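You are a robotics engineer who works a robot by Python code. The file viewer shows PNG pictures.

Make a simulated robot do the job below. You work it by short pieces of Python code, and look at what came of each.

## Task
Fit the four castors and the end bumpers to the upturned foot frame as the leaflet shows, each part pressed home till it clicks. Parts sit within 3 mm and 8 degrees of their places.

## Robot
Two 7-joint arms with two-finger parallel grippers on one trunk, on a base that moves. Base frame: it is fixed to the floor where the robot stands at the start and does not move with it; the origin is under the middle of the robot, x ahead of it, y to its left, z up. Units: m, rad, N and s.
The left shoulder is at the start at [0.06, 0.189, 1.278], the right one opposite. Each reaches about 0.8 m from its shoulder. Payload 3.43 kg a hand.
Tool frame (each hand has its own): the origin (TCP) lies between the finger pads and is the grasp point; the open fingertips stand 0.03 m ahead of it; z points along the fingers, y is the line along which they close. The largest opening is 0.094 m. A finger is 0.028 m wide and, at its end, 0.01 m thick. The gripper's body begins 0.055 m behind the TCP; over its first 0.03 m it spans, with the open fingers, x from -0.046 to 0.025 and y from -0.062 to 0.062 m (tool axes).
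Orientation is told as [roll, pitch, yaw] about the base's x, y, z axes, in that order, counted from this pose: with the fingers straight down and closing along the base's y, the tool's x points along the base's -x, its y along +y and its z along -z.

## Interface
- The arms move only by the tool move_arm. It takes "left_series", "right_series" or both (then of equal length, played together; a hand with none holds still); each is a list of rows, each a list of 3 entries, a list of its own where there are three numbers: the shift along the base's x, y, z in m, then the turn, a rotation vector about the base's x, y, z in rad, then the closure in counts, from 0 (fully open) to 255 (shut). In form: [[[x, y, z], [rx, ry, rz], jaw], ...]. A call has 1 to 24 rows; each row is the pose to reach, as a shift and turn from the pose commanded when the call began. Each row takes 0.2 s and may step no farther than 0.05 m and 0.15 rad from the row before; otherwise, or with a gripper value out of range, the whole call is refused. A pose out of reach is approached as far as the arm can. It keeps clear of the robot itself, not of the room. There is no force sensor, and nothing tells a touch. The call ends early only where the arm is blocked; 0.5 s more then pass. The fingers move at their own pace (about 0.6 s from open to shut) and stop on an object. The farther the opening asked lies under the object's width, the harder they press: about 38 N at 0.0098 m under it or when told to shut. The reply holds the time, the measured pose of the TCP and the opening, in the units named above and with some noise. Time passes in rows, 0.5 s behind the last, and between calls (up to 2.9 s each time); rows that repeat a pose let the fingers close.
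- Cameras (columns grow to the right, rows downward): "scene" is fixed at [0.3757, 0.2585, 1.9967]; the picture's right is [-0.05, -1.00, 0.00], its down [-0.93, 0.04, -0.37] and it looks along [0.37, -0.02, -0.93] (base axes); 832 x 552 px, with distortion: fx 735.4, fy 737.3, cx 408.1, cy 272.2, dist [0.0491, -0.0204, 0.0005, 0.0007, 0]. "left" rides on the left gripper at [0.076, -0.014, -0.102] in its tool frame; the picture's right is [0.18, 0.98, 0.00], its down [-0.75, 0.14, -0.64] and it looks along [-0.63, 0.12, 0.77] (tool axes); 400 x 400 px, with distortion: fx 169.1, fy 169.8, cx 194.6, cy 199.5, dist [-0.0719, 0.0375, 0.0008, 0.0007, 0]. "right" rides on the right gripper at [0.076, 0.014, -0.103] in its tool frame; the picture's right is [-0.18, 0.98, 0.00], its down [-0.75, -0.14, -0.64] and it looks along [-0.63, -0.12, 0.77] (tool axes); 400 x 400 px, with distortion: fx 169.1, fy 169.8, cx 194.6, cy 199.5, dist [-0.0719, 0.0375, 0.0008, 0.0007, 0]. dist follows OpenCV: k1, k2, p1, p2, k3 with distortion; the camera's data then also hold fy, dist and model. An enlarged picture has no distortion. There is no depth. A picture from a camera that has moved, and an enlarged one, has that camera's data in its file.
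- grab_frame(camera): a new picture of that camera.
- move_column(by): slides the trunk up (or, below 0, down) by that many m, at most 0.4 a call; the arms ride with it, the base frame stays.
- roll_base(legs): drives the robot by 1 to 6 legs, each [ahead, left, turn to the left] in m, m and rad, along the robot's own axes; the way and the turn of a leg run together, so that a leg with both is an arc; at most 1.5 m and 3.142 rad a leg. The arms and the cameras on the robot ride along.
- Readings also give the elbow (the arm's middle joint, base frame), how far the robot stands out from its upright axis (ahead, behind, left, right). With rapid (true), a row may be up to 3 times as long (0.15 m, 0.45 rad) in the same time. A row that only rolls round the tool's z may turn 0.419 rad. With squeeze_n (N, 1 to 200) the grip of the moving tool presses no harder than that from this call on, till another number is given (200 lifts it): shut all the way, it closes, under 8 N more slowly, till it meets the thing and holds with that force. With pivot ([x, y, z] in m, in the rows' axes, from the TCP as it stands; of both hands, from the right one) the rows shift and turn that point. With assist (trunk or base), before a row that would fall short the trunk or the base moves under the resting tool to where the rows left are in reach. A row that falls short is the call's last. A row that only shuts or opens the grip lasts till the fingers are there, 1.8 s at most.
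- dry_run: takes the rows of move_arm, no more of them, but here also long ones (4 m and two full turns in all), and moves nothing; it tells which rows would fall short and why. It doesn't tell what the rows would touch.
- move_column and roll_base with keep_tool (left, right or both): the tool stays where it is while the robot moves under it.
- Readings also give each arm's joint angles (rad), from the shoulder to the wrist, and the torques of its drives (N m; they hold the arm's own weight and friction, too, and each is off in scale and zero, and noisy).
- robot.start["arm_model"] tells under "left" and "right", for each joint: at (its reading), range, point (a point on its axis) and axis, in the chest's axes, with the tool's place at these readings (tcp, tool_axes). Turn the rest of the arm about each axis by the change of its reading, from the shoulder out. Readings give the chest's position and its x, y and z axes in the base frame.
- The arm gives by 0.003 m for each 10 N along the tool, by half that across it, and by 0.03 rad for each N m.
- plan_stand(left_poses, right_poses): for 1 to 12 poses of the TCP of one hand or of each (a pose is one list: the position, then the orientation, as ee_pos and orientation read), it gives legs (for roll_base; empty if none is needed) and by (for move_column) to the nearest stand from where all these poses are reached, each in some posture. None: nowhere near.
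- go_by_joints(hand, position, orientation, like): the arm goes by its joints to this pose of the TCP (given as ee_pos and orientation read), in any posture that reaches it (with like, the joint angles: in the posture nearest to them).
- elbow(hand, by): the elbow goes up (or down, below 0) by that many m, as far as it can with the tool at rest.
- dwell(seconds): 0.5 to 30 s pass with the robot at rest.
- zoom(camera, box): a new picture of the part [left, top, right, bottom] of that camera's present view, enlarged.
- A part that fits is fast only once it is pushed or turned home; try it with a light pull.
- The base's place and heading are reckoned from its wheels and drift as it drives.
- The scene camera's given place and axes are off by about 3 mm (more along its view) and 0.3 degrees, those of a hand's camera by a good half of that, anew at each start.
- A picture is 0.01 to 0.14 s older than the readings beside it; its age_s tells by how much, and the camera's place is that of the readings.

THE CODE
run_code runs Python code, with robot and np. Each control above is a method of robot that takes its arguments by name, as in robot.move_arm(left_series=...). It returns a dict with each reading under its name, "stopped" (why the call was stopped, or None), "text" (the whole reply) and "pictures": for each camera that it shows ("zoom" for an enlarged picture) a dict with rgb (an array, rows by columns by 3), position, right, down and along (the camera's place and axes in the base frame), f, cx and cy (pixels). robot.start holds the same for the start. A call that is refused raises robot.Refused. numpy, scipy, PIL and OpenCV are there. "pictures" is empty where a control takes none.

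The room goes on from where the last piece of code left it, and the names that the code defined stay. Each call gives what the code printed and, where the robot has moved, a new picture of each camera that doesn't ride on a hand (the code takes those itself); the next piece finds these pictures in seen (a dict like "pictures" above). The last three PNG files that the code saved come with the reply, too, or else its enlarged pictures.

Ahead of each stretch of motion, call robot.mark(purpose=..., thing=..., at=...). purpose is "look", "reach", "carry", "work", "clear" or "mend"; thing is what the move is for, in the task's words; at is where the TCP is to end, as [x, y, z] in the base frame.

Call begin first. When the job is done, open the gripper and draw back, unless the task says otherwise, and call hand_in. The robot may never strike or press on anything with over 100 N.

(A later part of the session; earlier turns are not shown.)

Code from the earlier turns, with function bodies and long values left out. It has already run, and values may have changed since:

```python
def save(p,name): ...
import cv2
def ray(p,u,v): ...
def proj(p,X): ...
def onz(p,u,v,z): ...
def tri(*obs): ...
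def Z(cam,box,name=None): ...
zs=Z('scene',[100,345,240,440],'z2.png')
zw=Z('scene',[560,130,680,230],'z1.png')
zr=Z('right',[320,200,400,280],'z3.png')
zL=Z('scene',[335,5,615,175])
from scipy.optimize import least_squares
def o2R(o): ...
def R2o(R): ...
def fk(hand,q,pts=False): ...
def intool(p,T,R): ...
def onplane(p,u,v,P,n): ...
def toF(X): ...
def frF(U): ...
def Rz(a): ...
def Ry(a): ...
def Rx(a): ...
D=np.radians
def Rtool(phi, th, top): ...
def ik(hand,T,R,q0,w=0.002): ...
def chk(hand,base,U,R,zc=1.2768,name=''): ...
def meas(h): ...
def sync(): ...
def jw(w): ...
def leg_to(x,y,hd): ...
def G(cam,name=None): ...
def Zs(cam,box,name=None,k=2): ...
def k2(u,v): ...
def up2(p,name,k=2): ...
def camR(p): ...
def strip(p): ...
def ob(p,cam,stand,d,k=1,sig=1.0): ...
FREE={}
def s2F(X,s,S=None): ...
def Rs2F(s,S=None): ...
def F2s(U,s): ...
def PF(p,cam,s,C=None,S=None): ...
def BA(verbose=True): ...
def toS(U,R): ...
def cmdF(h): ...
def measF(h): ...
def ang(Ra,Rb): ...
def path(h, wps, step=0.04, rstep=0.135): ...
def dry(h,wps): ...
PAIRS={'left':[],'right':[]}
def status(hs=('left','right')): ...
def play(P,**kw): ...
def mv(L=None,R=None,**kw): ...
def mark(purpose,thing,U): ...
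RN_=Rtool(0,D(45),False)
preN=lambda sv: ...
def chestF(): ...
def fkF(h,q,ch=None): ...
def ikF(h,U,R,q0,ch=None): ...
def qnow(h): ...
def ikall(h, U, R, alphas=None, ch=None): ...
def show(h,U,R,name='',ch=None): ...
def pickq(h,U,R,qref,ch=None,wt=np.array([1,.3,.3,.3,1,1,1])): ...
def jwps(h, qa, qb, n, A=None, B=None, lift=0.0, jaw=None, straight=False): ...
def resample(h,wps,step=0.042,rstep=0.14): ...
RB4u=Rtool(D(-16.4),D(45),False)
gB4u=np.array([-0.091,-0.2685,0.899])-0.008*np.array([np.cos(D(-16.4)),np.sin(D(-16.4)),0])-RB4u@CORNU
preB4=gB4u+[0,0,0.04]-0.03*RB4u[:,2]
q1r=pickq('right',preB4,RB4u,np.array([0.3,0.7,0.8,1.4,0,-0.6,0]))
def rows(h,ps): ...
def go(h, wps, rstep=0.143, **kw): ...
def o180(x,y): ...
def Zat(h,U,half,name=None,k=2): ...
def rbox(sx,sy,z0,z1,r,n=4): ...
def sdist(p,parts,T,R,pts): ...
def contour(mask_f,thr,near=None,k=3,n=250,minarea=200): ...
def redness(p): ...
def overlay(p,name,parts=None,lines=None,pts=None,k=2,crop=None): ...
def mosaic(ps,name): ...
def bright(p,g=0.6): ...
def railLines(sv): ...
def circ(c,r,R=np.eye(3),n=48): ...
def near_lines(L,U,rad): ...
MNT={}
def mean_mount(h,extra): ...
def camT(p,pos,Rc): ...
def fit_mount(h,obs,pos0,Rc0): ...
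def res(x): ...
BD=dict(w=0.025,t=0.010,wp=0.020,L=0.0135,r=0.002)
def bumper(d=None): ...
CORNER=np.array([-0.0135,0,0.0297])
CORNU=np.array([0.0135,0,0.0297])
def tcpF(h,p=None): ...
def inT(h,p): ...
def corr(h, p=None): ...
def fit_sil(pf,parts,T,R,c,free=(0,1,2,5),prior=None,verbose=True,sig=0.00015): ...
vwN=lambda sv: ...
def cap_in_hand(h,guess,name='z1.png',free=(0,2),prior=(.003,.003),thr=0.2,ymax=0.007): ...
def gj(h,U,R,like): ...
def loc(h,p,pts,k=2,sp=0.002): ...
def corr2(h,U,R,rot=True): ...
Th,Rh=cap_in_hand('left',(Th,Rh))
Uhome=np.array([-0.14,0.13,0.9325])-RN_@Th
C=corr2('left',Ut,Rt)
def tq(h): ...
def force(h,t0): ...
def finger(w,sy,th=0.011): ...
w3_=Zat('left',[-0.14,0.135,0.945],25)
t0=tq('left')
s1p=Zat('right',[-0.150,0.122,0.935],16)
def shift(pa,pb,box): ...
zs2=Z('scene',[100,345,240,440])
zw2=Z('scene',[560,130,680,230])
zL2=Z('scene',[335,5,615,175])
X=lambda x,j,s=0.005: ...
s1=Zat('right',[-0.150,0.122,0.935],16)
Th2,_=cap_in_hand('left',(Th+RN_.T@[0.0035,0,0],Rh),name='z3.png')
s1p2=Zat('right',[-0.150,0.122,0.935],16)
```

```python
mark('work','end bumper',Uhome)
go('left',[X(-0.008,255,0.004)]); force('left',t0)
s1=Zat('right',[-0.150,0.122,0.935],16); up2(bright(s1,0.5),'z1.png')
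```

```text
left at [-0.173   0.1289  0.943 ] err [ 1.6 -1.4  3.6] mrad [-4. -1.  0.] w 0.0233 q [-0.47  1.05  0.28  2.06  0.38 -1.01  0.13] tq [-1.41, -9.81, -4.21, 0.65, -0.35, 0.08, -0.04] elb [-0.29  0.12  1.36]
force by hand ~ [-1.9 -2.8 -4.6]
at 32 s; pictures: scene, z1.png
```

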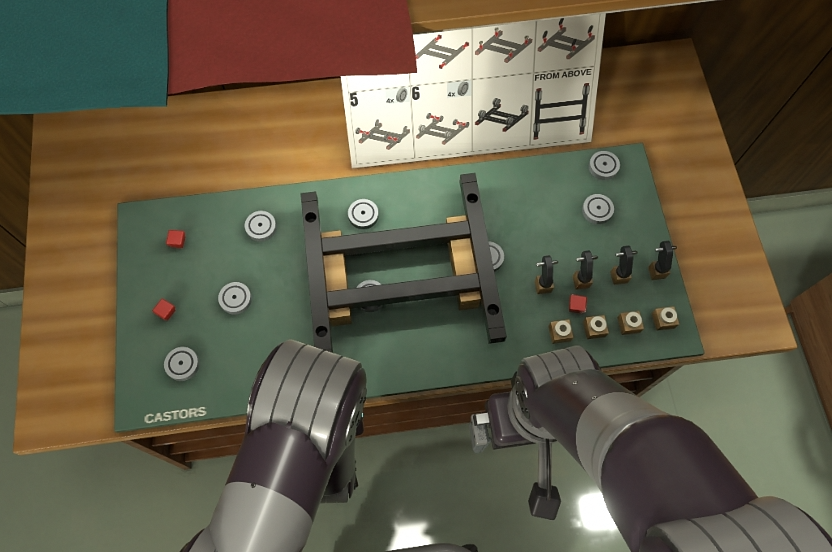

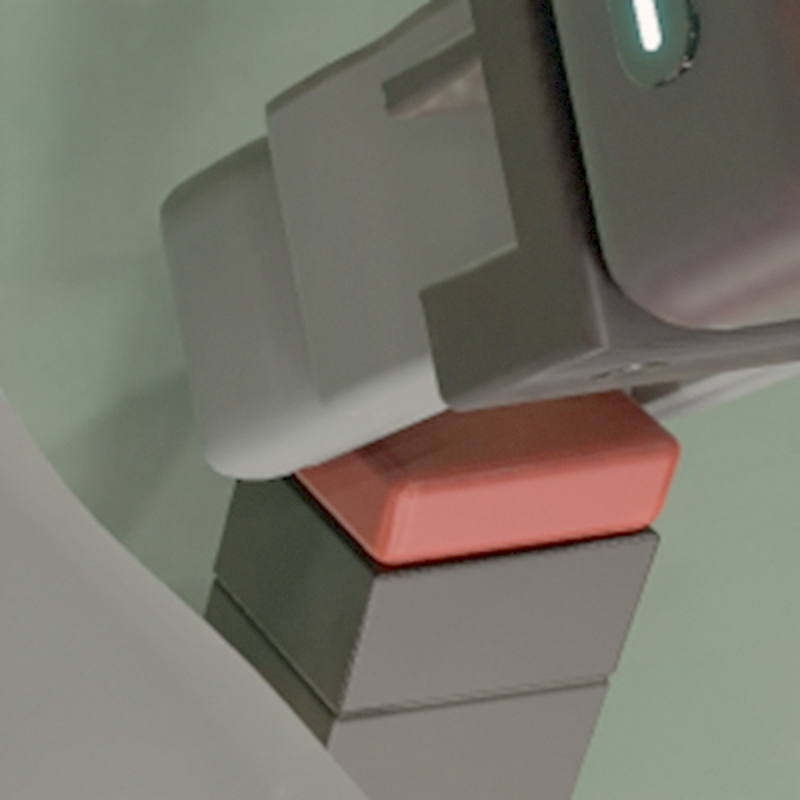

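```python
RB2=Rtool(D(-39.7),D(45),True); B2p=np.array([-0.0127,0.3718,0.9038])
gB2=B2p+[0,0,0.004]-RB2@CORNER; preB2=gB2+[0,0,0.03]-0.015*RB2[:,2]
U1=cmdF('left')[0]+[-0.02,0.01,0.035]
qa=pickq('left',U1,RN_,qnow('left')); qb=pickq('left',preB2,RB2,np.array([0.5,1.0,0.6,1.0,-1.8,-0.8,-2.45])); print(qa,qb)
w=jwps('left',qa,qb,14,(U1,RN_),(preB2,RB2),lift=0.03,straight=True)
print([np.round(x[0],3) for x in w[::3]], min((x[0]+x[1]@CORNER)[2] for x in w))
rr=dry('left',[(U1,RN_)]+w+[(gB2,RB2)])
if 'every row' in rr['text']:
    mark('clear','end bumper',U1)
    go('left',[(None,None,jw(0.042))])
    mark('reach','end bumper',gB2)
    go('left',[(U1,RN_)]+w)
    p1=Zat('left',B2p+[0,0,0.005],33); pf=PF(p1,'left',1); cc=contour(redness(p1),0.2)
    Tb,Rb=fit_sil(pf,bumper(),B2p,Rz(D(-39.7)),cc); print(Tb,np.degrees(np.arctan2(Rb[1,0],Rb[0,0])))
    overlay(bright(pf),'z1.png',[V@Rb.T+Tb for V in bumper()])
```

```text
[-0.4623  0.8196  0.493   2.0875  0.3754 -1.0232  0.134 ] [ 0.5027  1.1367  0.239   1.2243 -1.7852 -0.7412 -2.35  ]
[array([-0.183,  0.158,  0.981]), array([-0.147,  0.21 ,  0.999]), array([-0.112,  0.263,  1.007]), array([-0.077,  0.316,  1.001]), array([-0.041,  0.368,  0.985])] 0.9484065878189114
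left dry: every row is in reach
left at [-0.177   0.1281  0.9409] err [-2.4 -2.1  1.5] mrad [-3.  2.  3.] w 0.0414 q [-0.47  1.05  0.28  2.06  0.38 -1.01  0.13] tq [0.4, -11.45, -6.07, -0.88, 0.12, -0.85, -0.07] elb [-0.29  0.11  1.36]
left at [-0.0308  0.3839  0.9803] err [-1.1 -2.   1.4] mrad [ 3. -2. -3.] w 0.0414 q [ 0.5   1.22  0.05  1.36 -1.75 -0.73 -2.39] tq [0.37, -16.07, -9.3, -3.97, 0.41, -0.58, -0.03] elb [-0.29  0.4   1.34]
fit d [ 0.14 -2.19  0.4   2.18] med res mm 0.060
[-0.0126  0.3696  0.9042] -39.57537567900515
at 40 s; pictures: scene, z1.png
```

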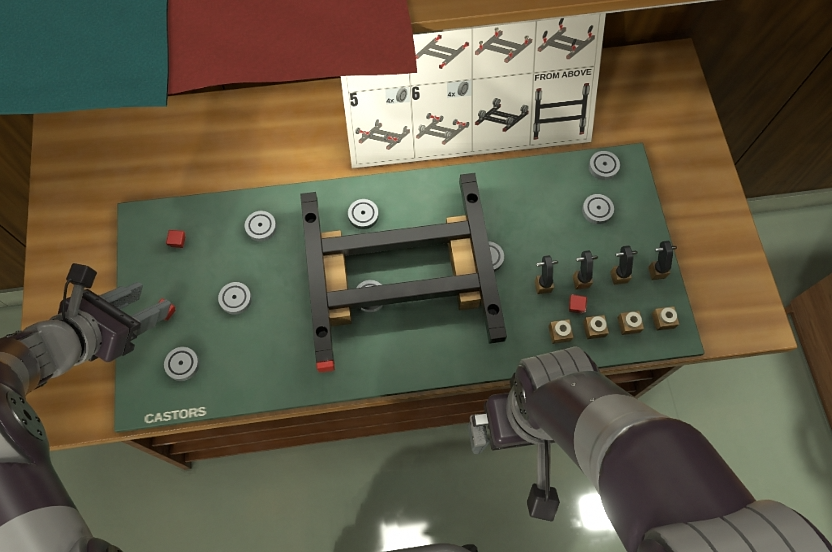

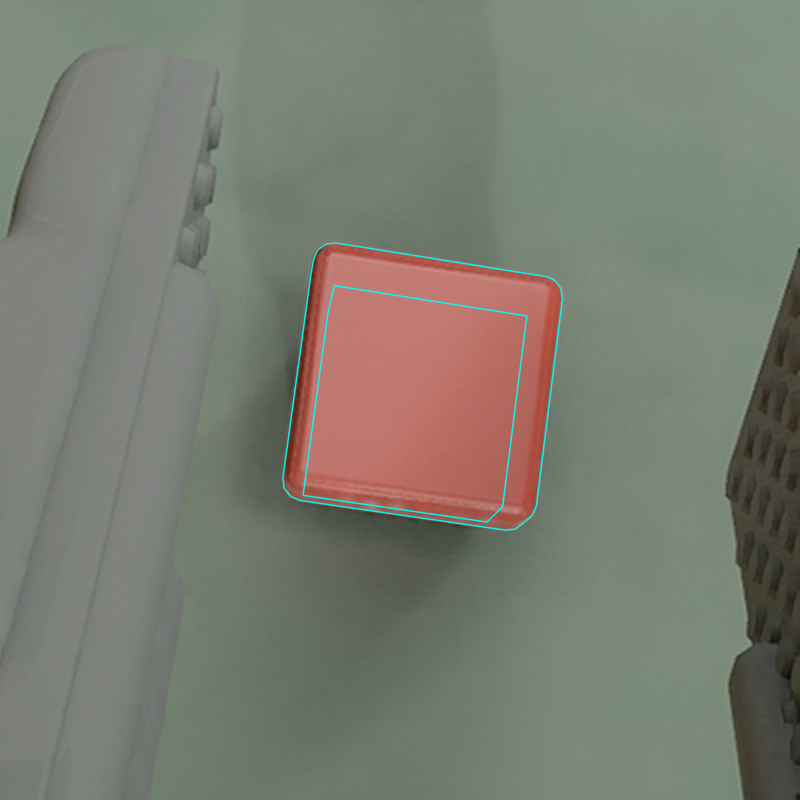

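```python
C=corr('left',p1); gB2=Tb+[0,0,0.0040]-RB2@CORNER
go('left',[C(gB2+[0,0,0.010],RB2,None,0.03),C(gB2,RB2,None,0.012)])
def cap_open(h,guess,name='z1.png',free=(0,1,2)):
    g=G(h); c=proj(inT(h,g),guess[0]); p=Zs(h,[c[0]-36,c[1]-36,c[0]+36,c[1]+36]); pt=inT(h,p)
    cc=contour(redness(p),0.2); T,R=fit_sil(pt,bumper(),guess[0],guess[1],cc,free=free)
    overlay(bright(pt),name,[V@R.T+T for V in bumper()],pts=cc[::3]); return T,R
Th,Rh=cap_open('left',(RB2.T@(Tb-gB2),RB2.T@Rb)); cn=Rh.T@(CORNER-Th); print(Th,'corner',cn)
if 0.003<cn[2]<0.0058 and abs(cn[1])<0.002:
    go('left',[(None,None,255)])
    Uc=cmdF('left')[0]; mark('carry','end bumper',np.array([-0.143,-0.13,0.9325])-RN_@CORNER)
    go('left',[(Uc+[0,0,0.012],None,255,0.015),(Uc+[-0.02,-0.02,0.06],None,255)])
    Th=Th*[1,0,1]; ThL,RhL=Th,Rh
    print(cap_in_hand('left',(Th,Rh),name='z2.png')[0])
    q0r=qnow('right'); w=jwps('right',q0r,q1r,12,cmdF('right'),(preB4,RB4u),jaw=jw(0.042))
    print([np.round(x[0],3) for x in w[::2]])
    rr=dry('right',w+[(gB4u,RB4u)])
```

```text
offset cmd-true mm [ 1.1  1.7 -4.1] mrad [-2. -2.  2.]
left at [-0.0231  0.3779  0.937 ] err [-2.8 -0.7  2.4] mrad [ 2.  4. -5.] w 0.0414 q [ 0.48  1.35  0.05  1.24 -1.72 -0.72 -2.4 ] tq [0.0, -16.17, -9.16, -3.81, 0.48, -0.57, -0.07] elb [-0.28  0.4   1.3 ]
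fit d [ 0.26 -0.83  1.56] med res mm 0.077
[-0.0161 -0.0008  0.0341] corner [-0.0013 -0.0008  0.0049]
left at [-0.0223  0.377   0.9361] err [-2.  -1.6  1.5] mrad [ 3.  6. -1.] w 0.0235 q [ 0.48  1.35  0.05  1.24 -1.73 -0.72 -2.4 ] tq [0.08, -16.1, -9.33, -4.01, 0.45, -0.65, -0.07] elb [-0.28  0.4   1.3 ]
left at [-0.0425  0.3552  0.9958] err [-2.2 -3.4  1.2] mrad [ 2.  5. -2.] w 0.0235 q [ 0.46  1.1   0.12  1.48 -1.65 -0.7  -2.48] tq [0.53, -14.4, -9.25, -4.08, 0.34, -0.76, -0.02] elb [-0.29  0.38  1.37]
fit d [-0.2  -1.07] med res mm 0.028
[-0.0163  0.      0.033 ]
[array([-0.281, -0.107,  1.14 ]), array([-0.233, -0.126,  1.112]), array([-0.193, -0.15 ,  1.084]), array([-0.161, -0.179,  1.055]), array([-0.14 , -0.21 ,  1.028]), array([-0.13 , -0.242,  1.002])]
right dry: every row is in reach
at 43 s; pictures: scene, z1.png, z2.png
```

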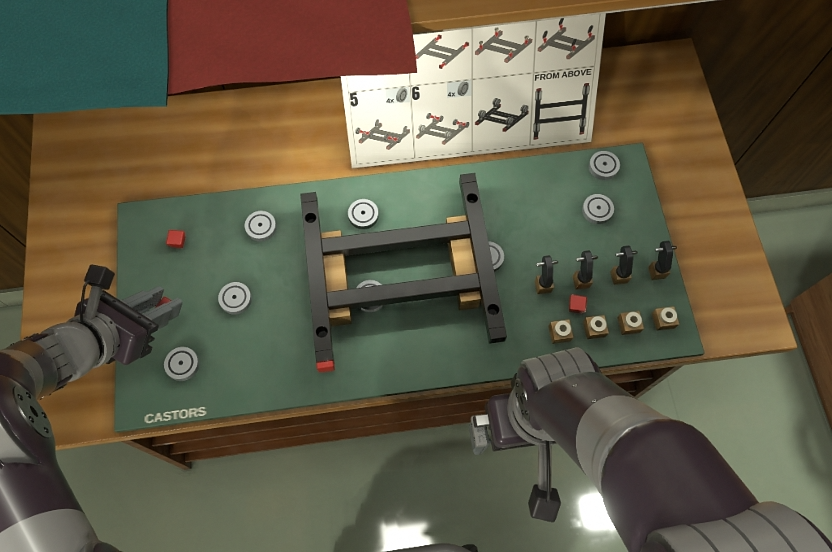

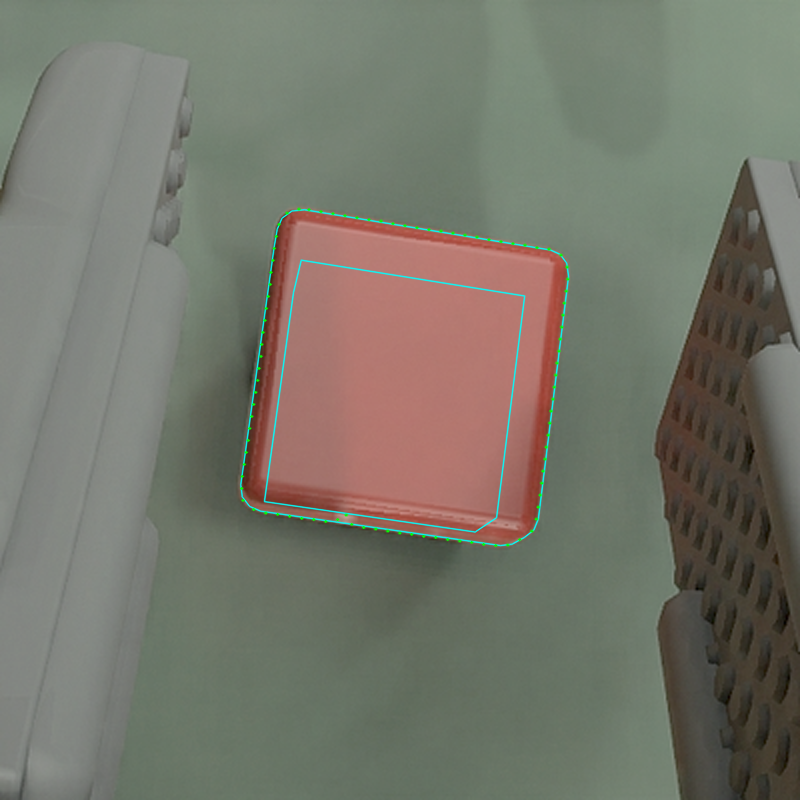

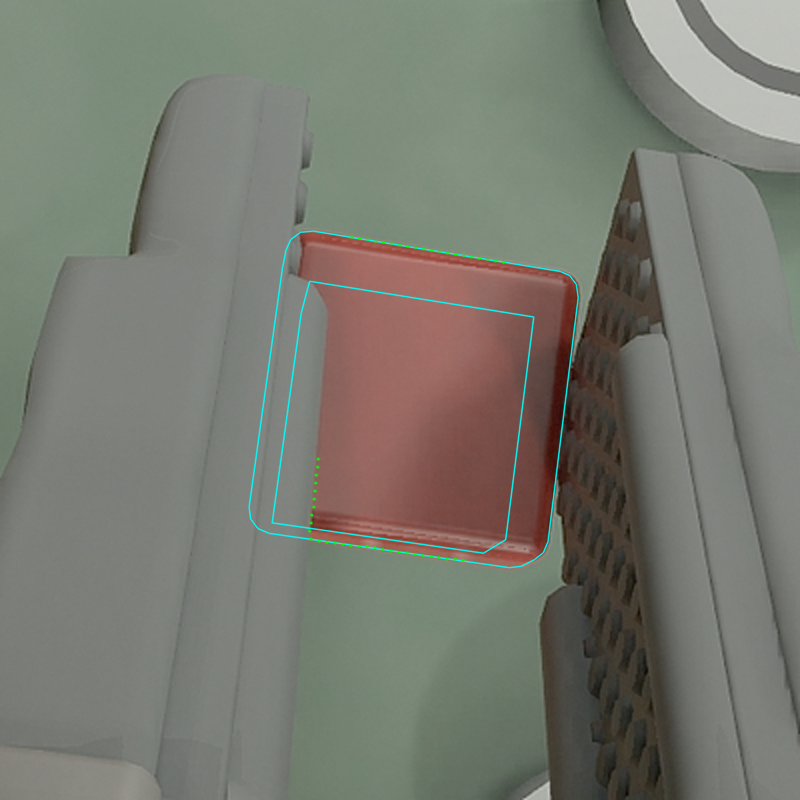

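```python
ThL=np.array([-0.0163,0,0.0333])
rk1=Z('right',[95,155,162,222]);rk2=Z('right',[232,135,299,202]); PAIRS['right']+=[(strip(zr),(np.array(robot.start['right_ee_pos']),o2R(robot.start['right_orientation']))),(strip(rk1),meas('right'))]
mark('reach','end bumper',gB4u)
go('right',w)
rk3=Z('right',[140,150,207,217]);rk4=Z('right',[190,140,257,207])
mosaic([bright(p,0.5) for p in(rk1,rk2,rk3,rk4)],'z1.png')
g=G('right','z2.png'); p1=Zat('right',FREE['B4']-[0,0,0.008],33); up2(bright(p1),'z3.png')
```

```text
right at [-0.1299 -0.2595  0.9903] err [-0.7 -2.2 -0.3] mrad [-0.  2. -4.] w 0.0418 q [ 0.3   0.72  0.57  1.86 -0.01 -0.79  0.  ] tq [0.78, -13.23, -6.41, -1.48, -0.12, -0.8, -0.02] elb [-0.3  -0.21  1.41]
at 45 s; pictures: scene, z1.png, z2.png, z3.png
```

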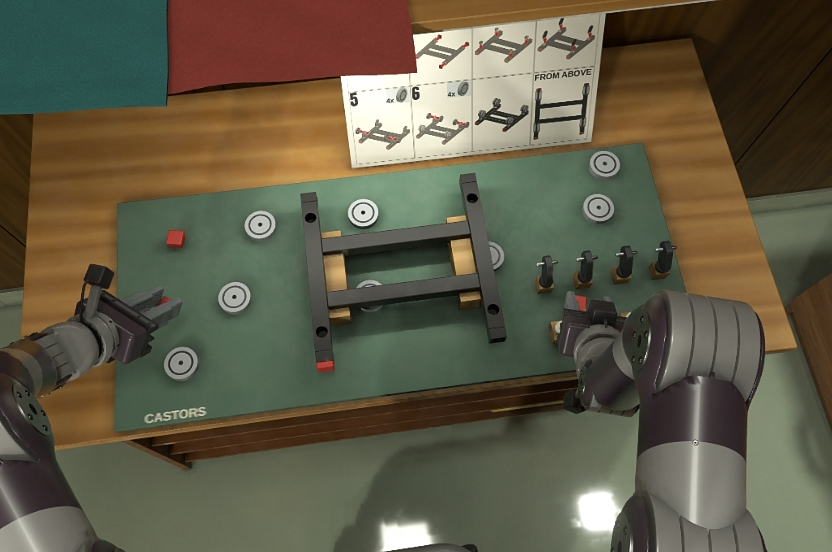

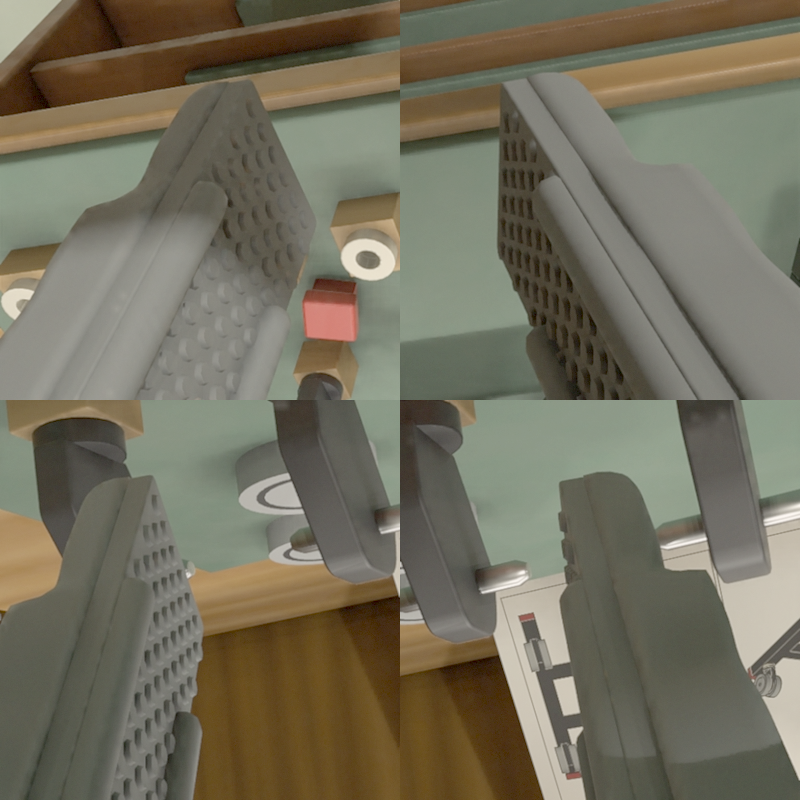

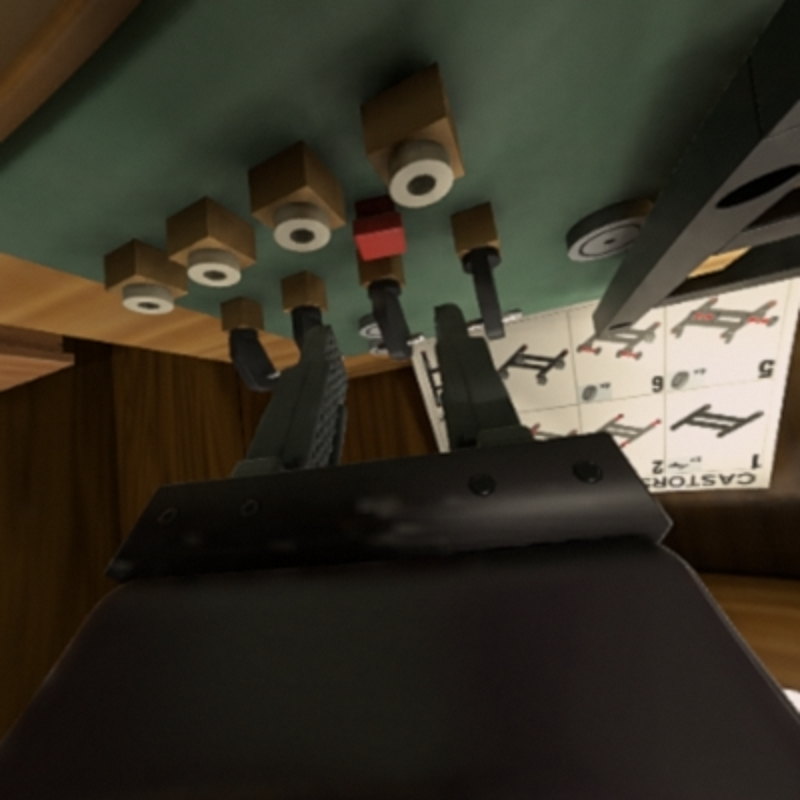

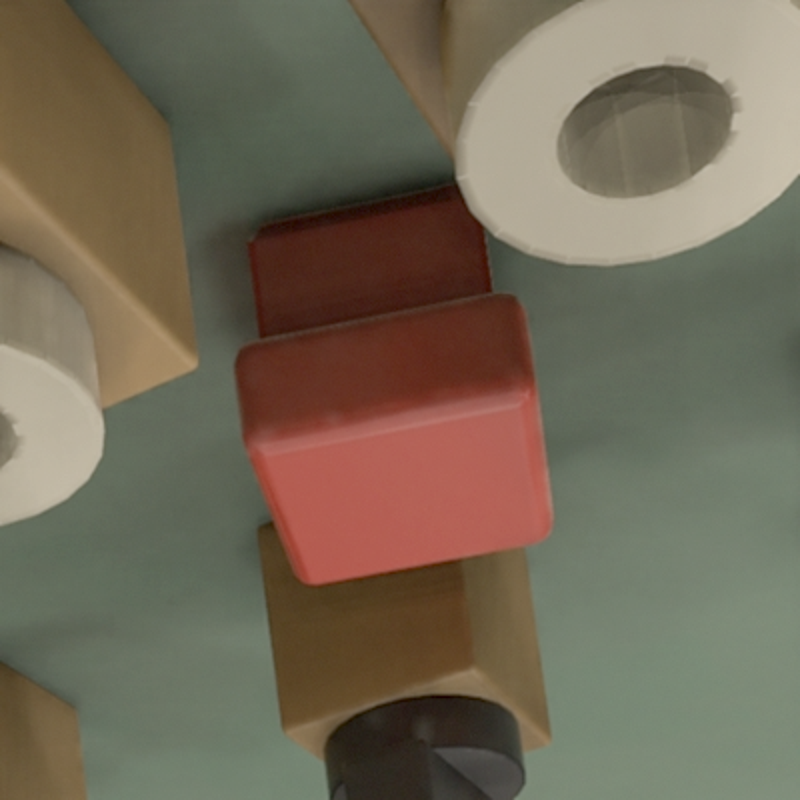

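```python
pos0,Rc0=mean_mount('right',[]);print(pos0,Rc0.T)
fobs=[(rk1,0.0942,1,-1,(249,80)),(rk1,0.0942,-1,-1,(316,222)),(rk2,0.0942,1,1,(102,82)),(rk2,0.0942,-1,1,(99,258)),(rk3,0.0418,1,-1,(153,75)),(rk3,0.0418,-1,-1,(203,226)),(rk4,0.0418,1,1,(160,81))]
MNT['right']=fit_mount('right',fobs,np.array([0.076,0.014,-0.103]),Rc0); print(MNT['right'][0])
pf=PF(p1,'right',1); cc=contour(redness(p1),0.33,near=(200,220))
Tb,Rb=fit_sil(pf,bumper(),[-0.0905,-0.2687,0.9038],Rz(D(-16.4)),cc); print(Tb,np.degrees(np.arctan2(Rb[1,0],Rb[0,0])))
overlay(bright(pf),'z1.png',[V@Rb.T+Tb for V in bumper()],pts=cc[::3])
sk1=Zat('right',FREE['S1']-[0,0,0.01],40); fk1=Zat('right',[-0.04,-0.225,0.93],40); fk3=Zat('right',[-0.04,-0.34,0.93],35); sk3=Zat('right',[-0.13,-0.345,0.915],45)
up2(bright(sk1),'z2.png'); mosaic([bright(fk1,0.5),bright(fk3,0.5),bright(sk3)],'z3.png')
```

```text
[ 0.0757  0.0142 -0.1027] [[-0.184   0.9829  0.0014]
 [-0.7547 -0.1404 -0.6409]
 [-0.6297 -0.1189  0.7676]]
[-0.6393  1.0628  2.7286 -0.0906  0.1491 -1.5599  1.1188 29.6295 13.9811] [ 0.7 -1.3  0.4  1.1  0.4  1.3 -0.5 -3.4 -0.6 -0.7 -0.1  2.4 -0.2  0.5 -0.3  0.5  1.4 -0.   0.1 -0.8  0.1 -0.3  0.5]
[ 0.0754  0.0151 -0.1003]
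fit d [  2.62  -2.03  -2.06 -28.29] med res mm 0.095
[-0.0879 -0.2707  0.9017] -18.02070952242039
at 45 s; pictures: z1.png, z2.png, z3.png
```

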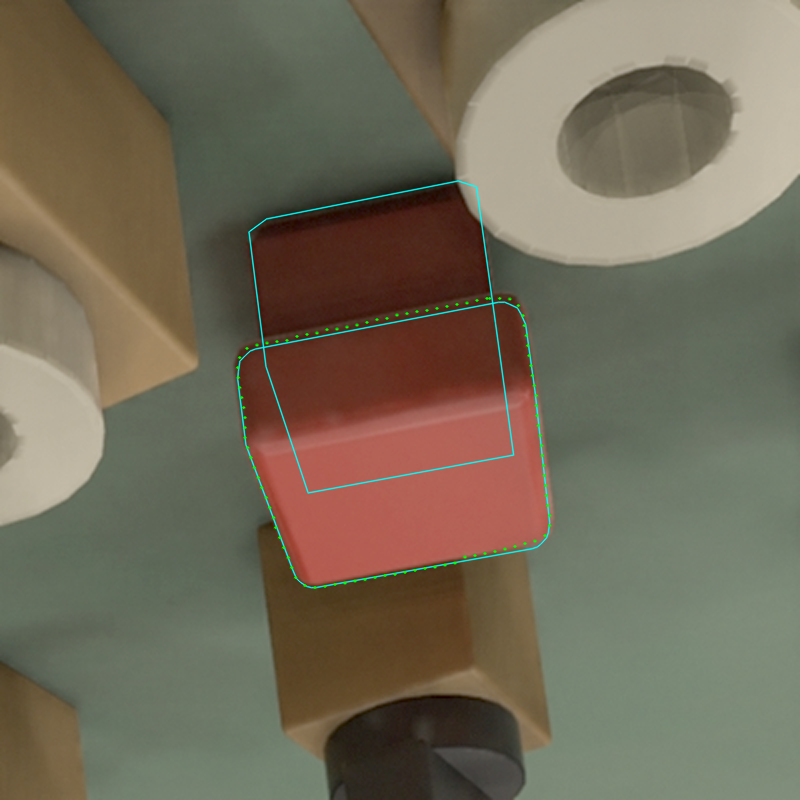

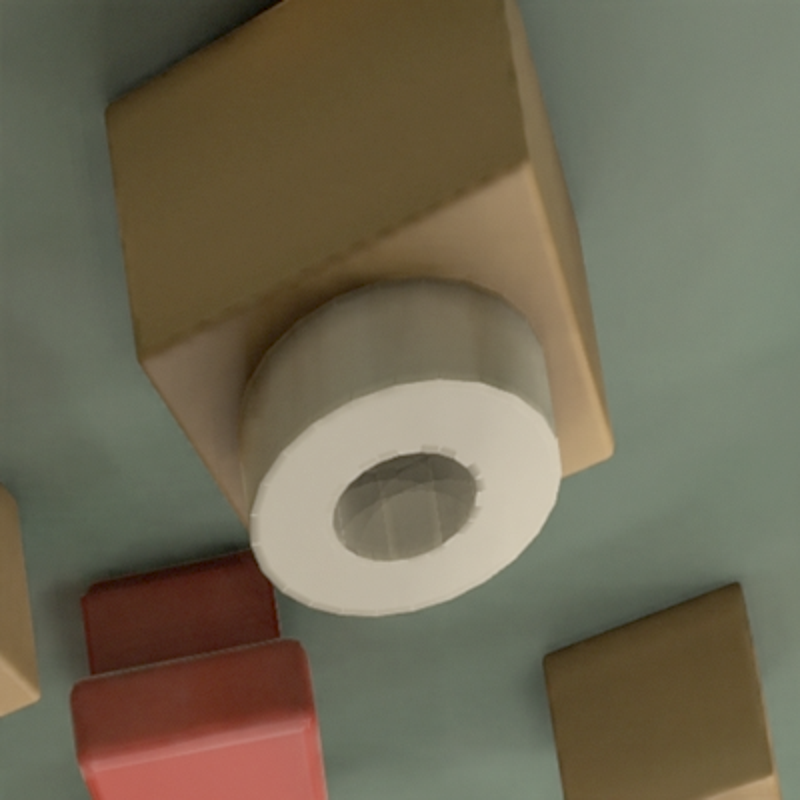

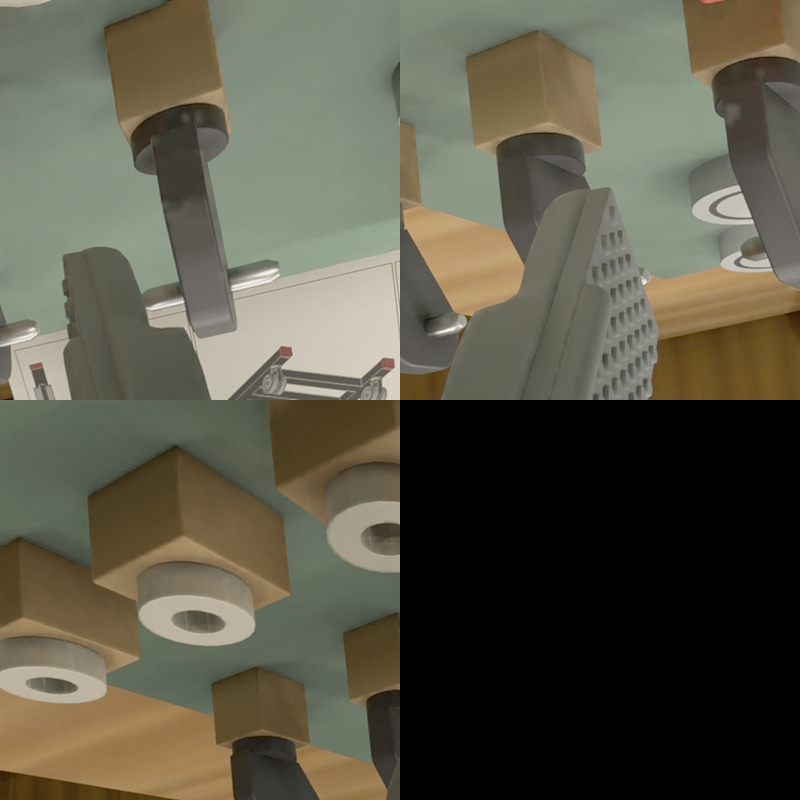

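```python
print('chest',chestF()[0])
chB=(np.array([-0.42,0.06,1.2755]),np.eye(3))
for ph in (90,-90,120,-120):
    R=Rtool(D(ph),D(45),True); U=np.array([0.05,-0.26,0.9025])-R@CORNU+[0,0,0.008]
    show('right',U,R,'lay %d'%ph,chB)
    R=Rtool(D(ph),0,True); show('right',np.array([0.05,-0.26,0.925]),R,'vert %d'%ph,chB)
show('right',np.array([0.165,-0.13,0.95]),Rtool(0,D(8),False),'RF',chB)
```

```text
chest [-0.6163  0.0602  1.2756]
lay 90 right 6
    [ 0.64  1.36  0.76  0.08 -2.54 -1.5  -2.43] al 2.20 m 0.05 e 0.0005 0.000
    [ 0.64  1.33  0.64  0.33 -2.53 -1.41 -2.49] al 2.30 m 0.30 e 0.0005 0.000
    [ 0.64  1.36  0.41  0.63 -2.52 -1.33 -2.55] al 2.40 m 0.34 e 0.0005 0.000
vert 90 right 10
    [ 0.31  0.64  1.53  0.12 -0.    0.84  1.26] al 2.30 m 0.09 e 0.0002 0.000
    [ 0.31  0.64  1.28  0.53 -0.    0.69  1.27] al 2.45 m 0.27 e 0.0002 0.000
    [ 0.31  0.74  0.92  0.93 -0.    0.54  1.27] al 2.60 m 0.42 e 0.0002 0.000
    [ 0.31  1.    0.33  1.42 -0.    0.39  1.27] al 2.75 m 0.57 e 0.0002 0.000
lay -90 right 16
    [-0.11  0.86  1.09  0.7  -1.05  0.94 -0.62] al 2.65 m 0.02 e 0.0001 0.000
    [-0.11  0.95  0.82  0.98 -1.12  0.9  -0.51] al 2.75 m 0.06 e 0.0001 0.000
    [-0.11  1.12  0.42  1.31 -1.19  0.86 -0.39] al 2.85 m 0.10 e 0.0001 0.000
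    [-0.11  0.83  1.46  0.16  2.2  -1.05  2.32] al 2.45 m 0.13 e 0.0001 0.000
    [-0.11  0.84  1.2   0.57  2.12 -0.97  2.47] al 2.60 m 0.46 e 0.0001 0.000
    [-0.11  0.95  0.82  0.98  2.02 -0.9   2.63] al 2.75 m 0.37 e 0.0001 0.000
    [-0.11  1.29  0.06  1.55  1.91 -0.84  2.82] al 2.90 m 0.19 e 0.0001 0.000
vert -90 right 10
    [ 0.31  0.64  1.53  0.12 -0.    0.84 -1.88] al 2.30 m 0.09 e 0.0001 0.000
    [ 0.31  0.64  1.28  0.53 -0.    0.69 -1.88] al 2.45 m 0.27 e 0.0001 0.000
    [ 0.31  0.74  0.92  0.93 -0.    0.54 -1.88] al 2.60 m 0.42 e 0.0001 0.000
    [ 0.31  1.    0.33  1.42 -0.    0.39 -1.87] al 2.75 m 0.57 e 0.0001 0.000
lay 120 right 0
vert 120 right 10
    [ 0.31  0.64  1.53  0.12 -0.    0.84  0.74] al 2.30 m 0.09 e 0.0002 0.000
    [ 0.31  0.64  1.28  0.53 -0.    0.69  0.74] al 2.45 m 0.27 e 0.0002 0.000
    [ 0.31  0.74  0.92  0.93 -0.    0.54  0.74] al 2.60 m 0.42 e 0.0002 0.000
    [ 0.31  1.    0.33  1.42 -0.    0.39  0.74] al 2.75 m 0.57 e 0.0002 0.000
lay -120 right 7
    [-0.04  1.26  0.87  0.11  2.49 -1.42  2.42] al 2.25 m 0.08 e 0.0001 0.000
    [-0.04  1.24  0.73  0.37  2.48 -1.34  2.48] al 2.35 m 0.34 e 0.0001 0.000
    [-0.04  1.28  0.5   0.66  2.47 -1.26  2.54] al 2.45 m 0.40 e 0.0001 0.000
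    [-0.04  1.48 -0.01  1.08  2.44 -1.19  2.61] al 2.55 m 0.39 e 0.0001 0.000
vert -120 right 10
    [ 0.31  0.64  1.53  0.12 -0.    0.84 -1.35] al 2.30 m 0.09 e 0.0001 0.000
    [ 0.31  0.64  1.28  0.53 -0.    0.69 -1.35] al 2.45 m 0.27 e 0.0001 0.000
    [ 0.31  0.74  0.92  0.93 -0.    0.54 -1.35] al 2.60 m 0.42 e 0.0001 0.000
    [ 0.31  1.    0.33  1.42 -0.    0.39 -1.35] al 2.75 m 0.57 e 0.0001 0.000
RF right 8
    [ 0.    0.91  1.12  0.12 -0.    0.85 -0.  ] al 2.15 m 0.08 e 0.0001 0.000
    [ 0.    0.89  0.98  0.38 -0.    0.75  0.  ] al 2.25 m 0.21 e 0.0001 0.000
    [ 0.    0.93  0.76  0.66 -0.    0.65  0.  ] al 2.35 m 0.31 e 0.0001 0.000
    [ 0.    1.04  0.43  0.98 -0.    0.55  0.  ] al 2.45 m 0.41 e 0.0001 0.000
at 45 s; pictures: none, as the robot has not moved
```

```python
def bumper(d=None):
    d=d or BD; a=d['wp']/2; L=d['L']; c=0.002; e=0.0015
    pl=[[sx*w,sy*w,z] for sx in(-1,1) for sy in(-1,1) for w,z in((a,0.001),(a,-L+c),(a-e,-L))]
    return [rbox(d['w'],d['w'],0,d['t'],0.0016),np.array(pl)]
def redness2(p):
    im=cv2.GaussianBlur(np.asarray(p['rgb']).astype(np.float32),(0,0),0.7); return (im[...,0]-2*im[...,1]+im[...,2]*0.8)/(im[...,0]+im[...,1]+12)
cc=contour(redness2(p1),0.16,near=(200,220))
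Tb,Rb=fit_sil(pf,bumper(),[-0.0905,-0.2687,0.9038],Rz(D(-16.8)),cc,prior=(.002,.002,.001,.02)); print(Tb,np.degrees(np.arctan2(Rb[1,0],Rb[0,0])))
overlay(bright(pf),'z1.png',[V@Rb.T+Tb for V in bumper()],pts=cc[::3])
ph=D(-17.2); RB4u=Rtool(ph,D(45),False); ev=np.array([np.cos(ph),np.sin(ph),0])
gB4u=Tb+[0,0,0.003]-0.003*ev-RB4u@CORNU
C=corr('right',p1)
go('right',[C(gB4u+[0,0,0.03]-0.003*ev,RB4u,jw(0.038),0.02),C(gB4u+[0,0,0.012],RB4u,jw(0.038),0.012)])
p2=Zat('right',Tb,36); pf2=PF(p2,'right',1); up2(bright(p2),'z2.png')
cc=contour(redness2(p2),0.16,near=proj(pf2,Tb+[0,0,0.005]))
overlay(bright(pf2),'z3.png',[V@Rb.T+Tb for V in bumper()],pts=cc[::3])
```

```text
fit d [ 5.54 -3.05 -3.93  9.57] med res mm 0.243
[-0.085  -0.2718  0.8999] -16.251746830199785
offset cmd-true mm [ 0.5  2.1 -1. ] mrad [-1. -1.  4.]
right at [-0.1    -0.2669  0.945 ] err [-1.8 -1.6  0.6] mrad [-1. -2. -2.] w 0.0379 q [ 0.3   0.91  0.54  1.66  0.   -0.76  0.  ] tq [0.24, -14.55, -6.73, -1.92, -0.04, -0.81, -0.03] elb [-0.28 -0.21  1.36]
at 47 s; pictures: scene, z1.png, z2.png, z3.png
```

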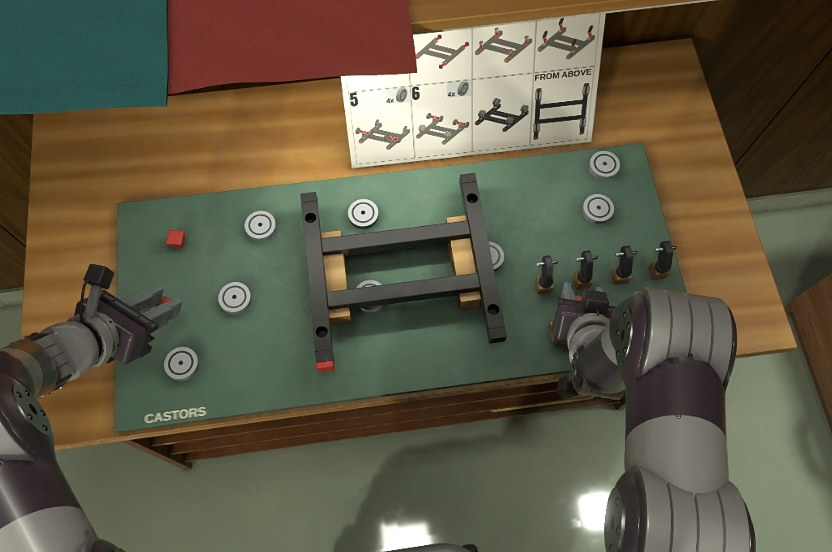

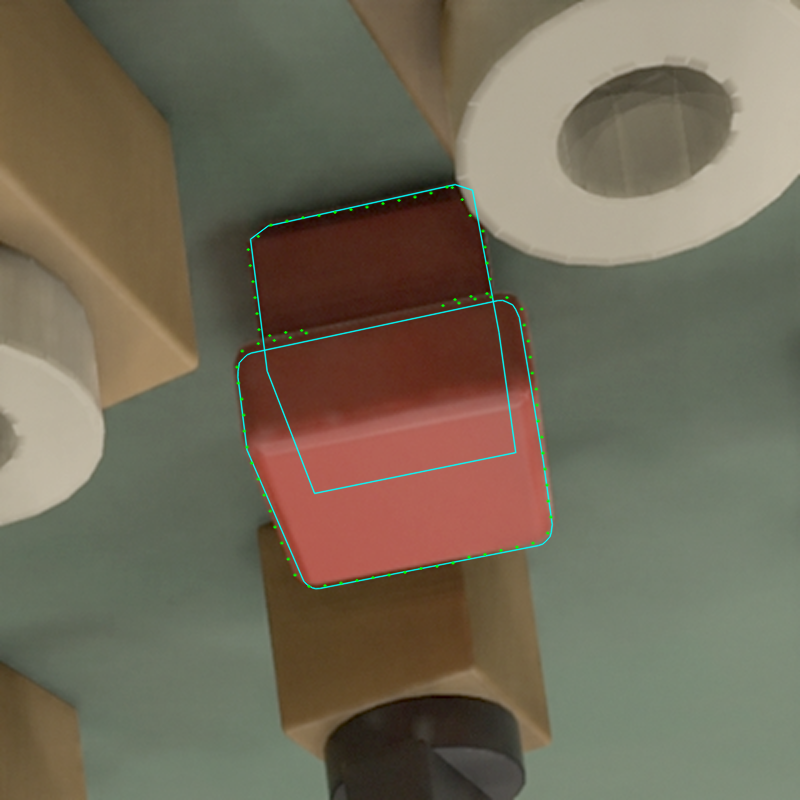

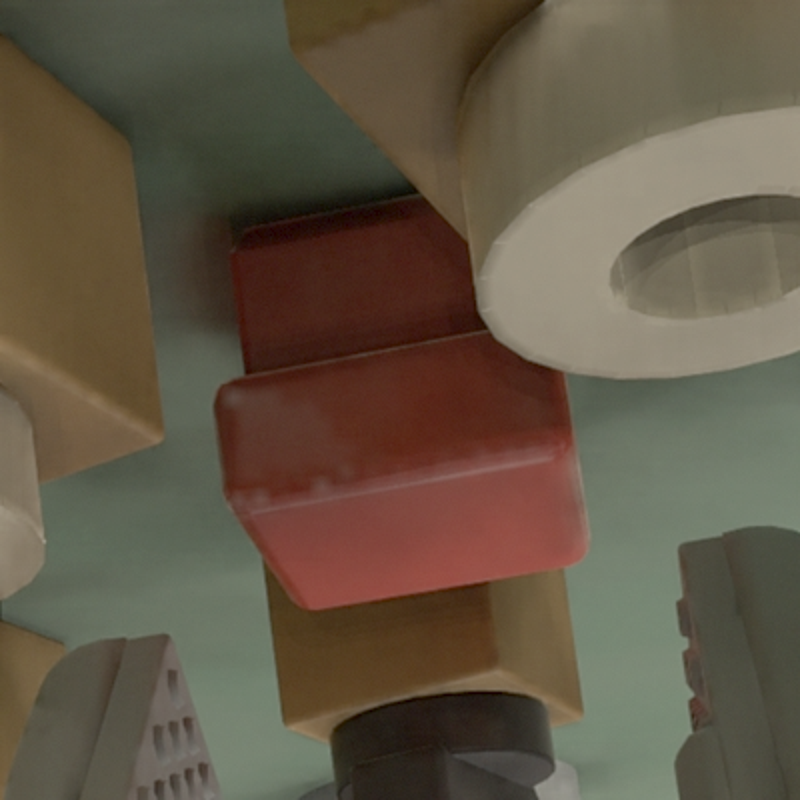

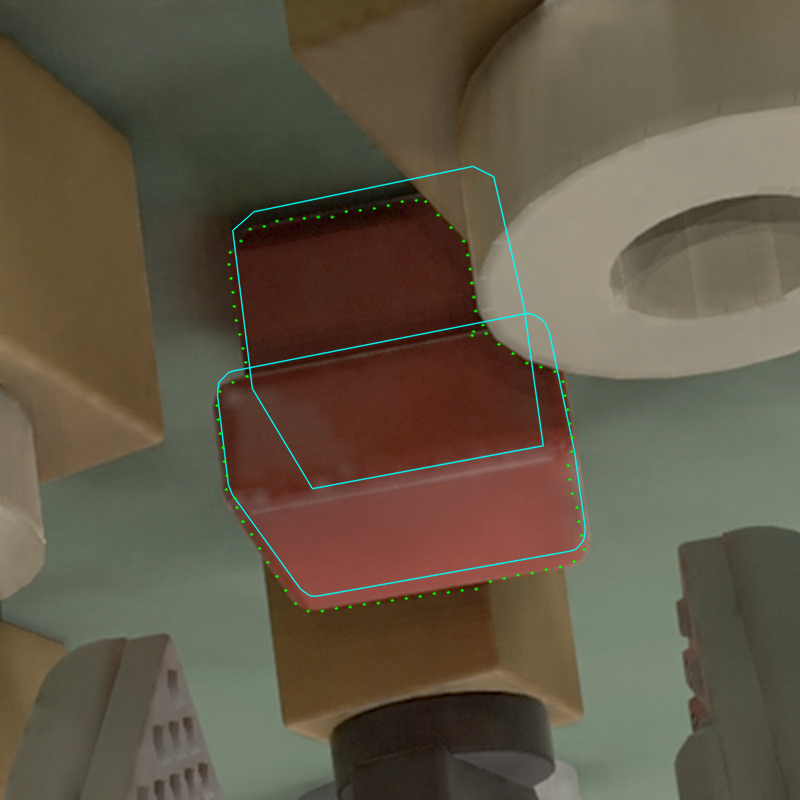

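```python
cA=contour(redness2(p1),0.16,near=(200,220),n=400); cB=contour(redness2(p2),0.16,near=(200,240),n=400)
cA=cA[~((cA[:,1]>140)&(cA[:,1]<180)&(cA[:,0]>128)&(cA[:,0]<246))]; cA=cA[~((cA[:,0]>225)&(cA[:,1]<120))]
cB=cB[~((cB[:,0]>205)&(cB[:,1]<190))]
def res(x):
    d=dict(BD);d['t']=x[0];d['L']=x[1]; parts=bumper(d); o=[]
    for pf_,c,T in((pf,cA,x[2:5]),(pf2,cB,x[5:8])):
        o.append(sdist(pf_,parts,T,Rz(x[8]),c)*np.linalg.norm(T-pf_['position'])/pf_['f']/0.00015)
    return np.r_[np.concatenate(o),(x[2:5]-x[5:8])/0.001,(x[0]-0.010)/0.0002]
s=least_squares(res,np.r_[0.01,0.012,-0.0905,-0.2687,0.9038,-0.0905,-0.2687,0.9038,D(-17)],x_scale=1e-3,loss='soft_l1',jac='3-point'); print(s.x,np.degrees(s.x[8]),np.median(abs(s.fun)))
BD['L']=round(s.x[1],4); Tb=s.x[5:8]; Rb=Rz(s.x[8])
overlay(bright(pf2),'z3.png',[V@Rb.T+Tb for V in bumper()],pts=cB[::3])
Ut,Rt=tcpF('right',p2); print('corner rel. to bumper',Rb.T@(Ut+Rt@CORNU-Tb))
sk2=Zat('right',FREE['S2']-[0,0,0.004],45); overlay(PF(bright(sk2),'right',1),'z2.png',lines=[circ(FREE['S2'],0.011),circ(FREE['S2']-[0,0,0.008],0.011)])
```

```text
[ 0.01    0.0127 -0.0878 -0.2707  0.9015 -0.0874 -0.2709  0.9022 -0.3127] -17.916567119868017 0.8169187933063903
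corner rel. to bumper [-0.0006 -0.0004  0.0142]
at 47 s; pictures: z3.png, z2.png
```

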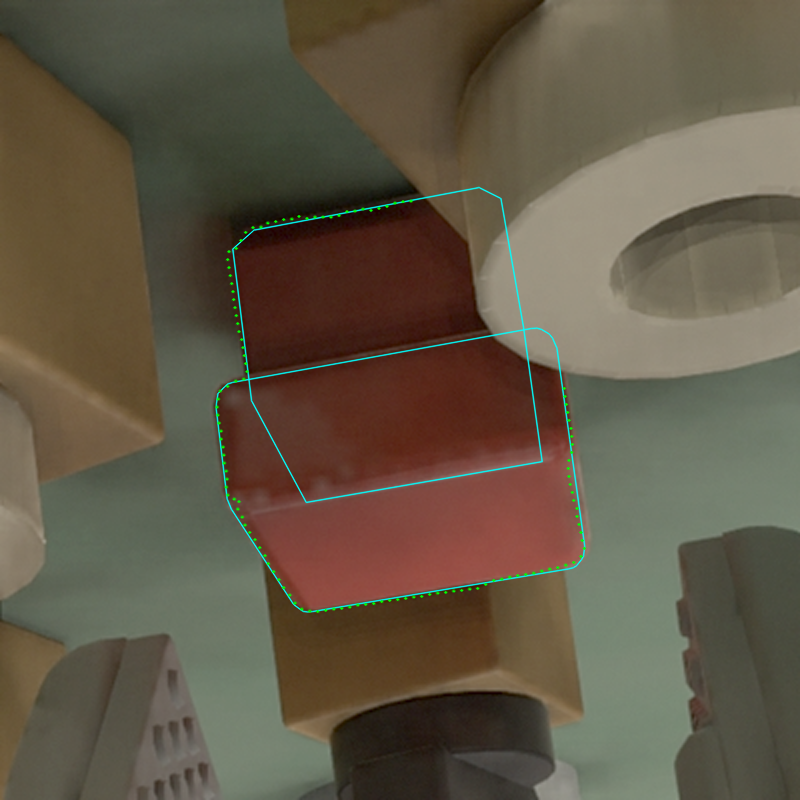

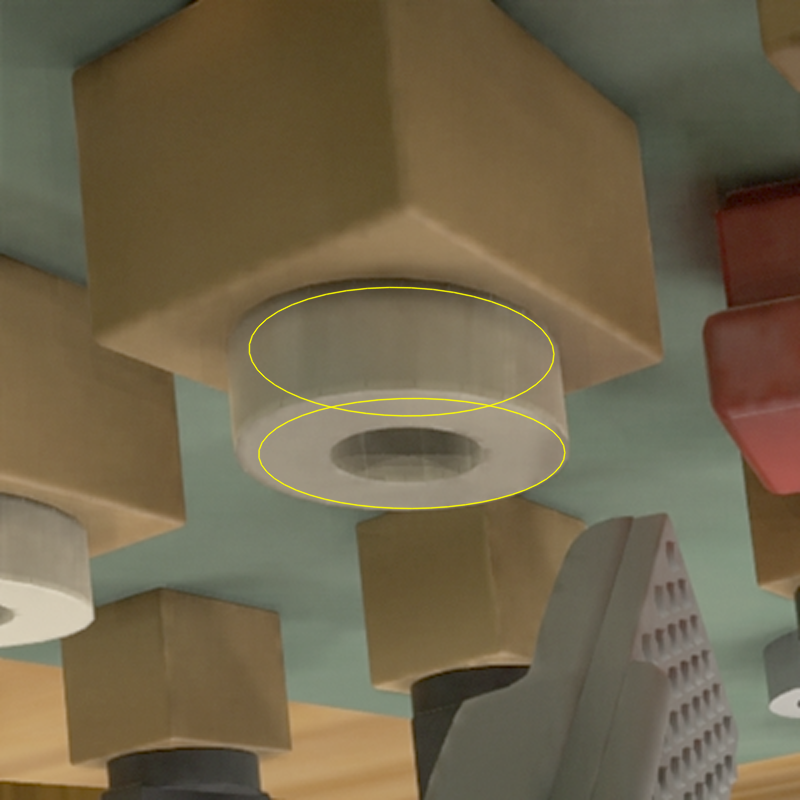

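```python
t0=tq('right'); Uc,Rc=cmdF('right')
go('right',[(Uc-0.0028*ev+[0,0,-0.0108],None,None,0.006)]); force('right',t0)
p3=Zat('right',Tb,36); up2(bright(p3),'z1.png')
e=measF('right')[0]-cmdF('right')[0]
if e[2]<0.003:
    go('right',[(None,None,255)])
    Uc,Rc=cmdF('right'); Rw=Rtool(D(-35),D(45),False); Uw=np.array([-0.13,-0.44,1.04])
    rr=dry('right',[(Uc+[0,0,0.05],Rc),(Uc+[-0.01,-0.03,0.10],Rc),(Uw,Rw)])
    mark('carry','end bumper',[0.12,-0.28,0.93])
    go('right',[(Uc+[0,0,0.015],Rc,255,0.012),(Uc+[-0.005,0,0.055],Rc),(Uc+[-0.015,-0.04,0.095],Rc),(Uw,Rw)])
    g=G('right'); c=proj(inT('right',g),CORNU); p4=Zs('right',[c[0]-40,c[1]-45,c[0]+40,c[1]+35]); up2(bright(p4),'z2.png')
    qa=qnow('left'); Uv=vwN(-1); qb=pickq('left',Uv,RN_,np.array([-1.1,1.1,.3,1.4,1.4,-.7,-.5])); print(qb)
    wl=jwps('left',qa,qb,16,cmdF('left'),(Uv,RN_),straight=True,lift=0.05)
    print([np.round(x[0],3) for x in wl[::2]])
    dry('left',wl+[(preN(-1),RN_),(preN(-1)+[0.06,0,0],RN_)])
```

```text
right at [-0.1025 -0.2659  0.9354] err [-1.6 -1.4  1.8] mrad [-1. -2. -2.] w 0.0379 q [ 0.3   0.94  0.55  1.64  0.   -0.78  0.  ] tq [0.42, -14.49, -6.66, -1.62, -0.05, -0.77, -0.03] elb [-0.28 -0.21  1.35]
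force by hand ~ [-1.   0.1  0.7]
right at [-0.1022 -0.2671  0.9355] err [-1.2 -2.5  1.9] mrad [-1. -1. -1.] w 0.0236 q [ 0.3   0.94  0.55  1.64  0.   -0.77 -0.  ] tq [0.38, -14.29, -6.62, -1.83, -0.03, -0.8, -0.01] elb [-0.28 -0.21  1.35]
right dry: every row is in reach
right at [-0.1327 -0.4426  1.0406] err [-2.7 -2.6  0.6] mrad [ 1. -0. -3.] w 0.0236 q [ 0.65  0.71  0.43  1.68 -0.06 -0.47  0.03] tq [0.2, -14.69, -7.96, -3.32, 0.02, -0.88, -0.04] elb [-0.35 -0.29  1.43]
[-1.113   1.069   0.1037  1.6273  1.4754 -0.6903 -0.4896]
[array([-0.052,  0.328,  1.004]), array([-0.075,  0.267,  1.022]), array([-0.098,  0.206,  1.036]), array([-0.121,  0.145,  1.043]), array([-0.145,  0.084,  1.043]), array([-0.168,  0.023,  1.036]), array([-0.191, -0.038,  1.022]), array([-0.214, -0.099,  1.004])]
left dry: every row is in reach
at 50 s; pictures: scene, z1.png, z2.png
```

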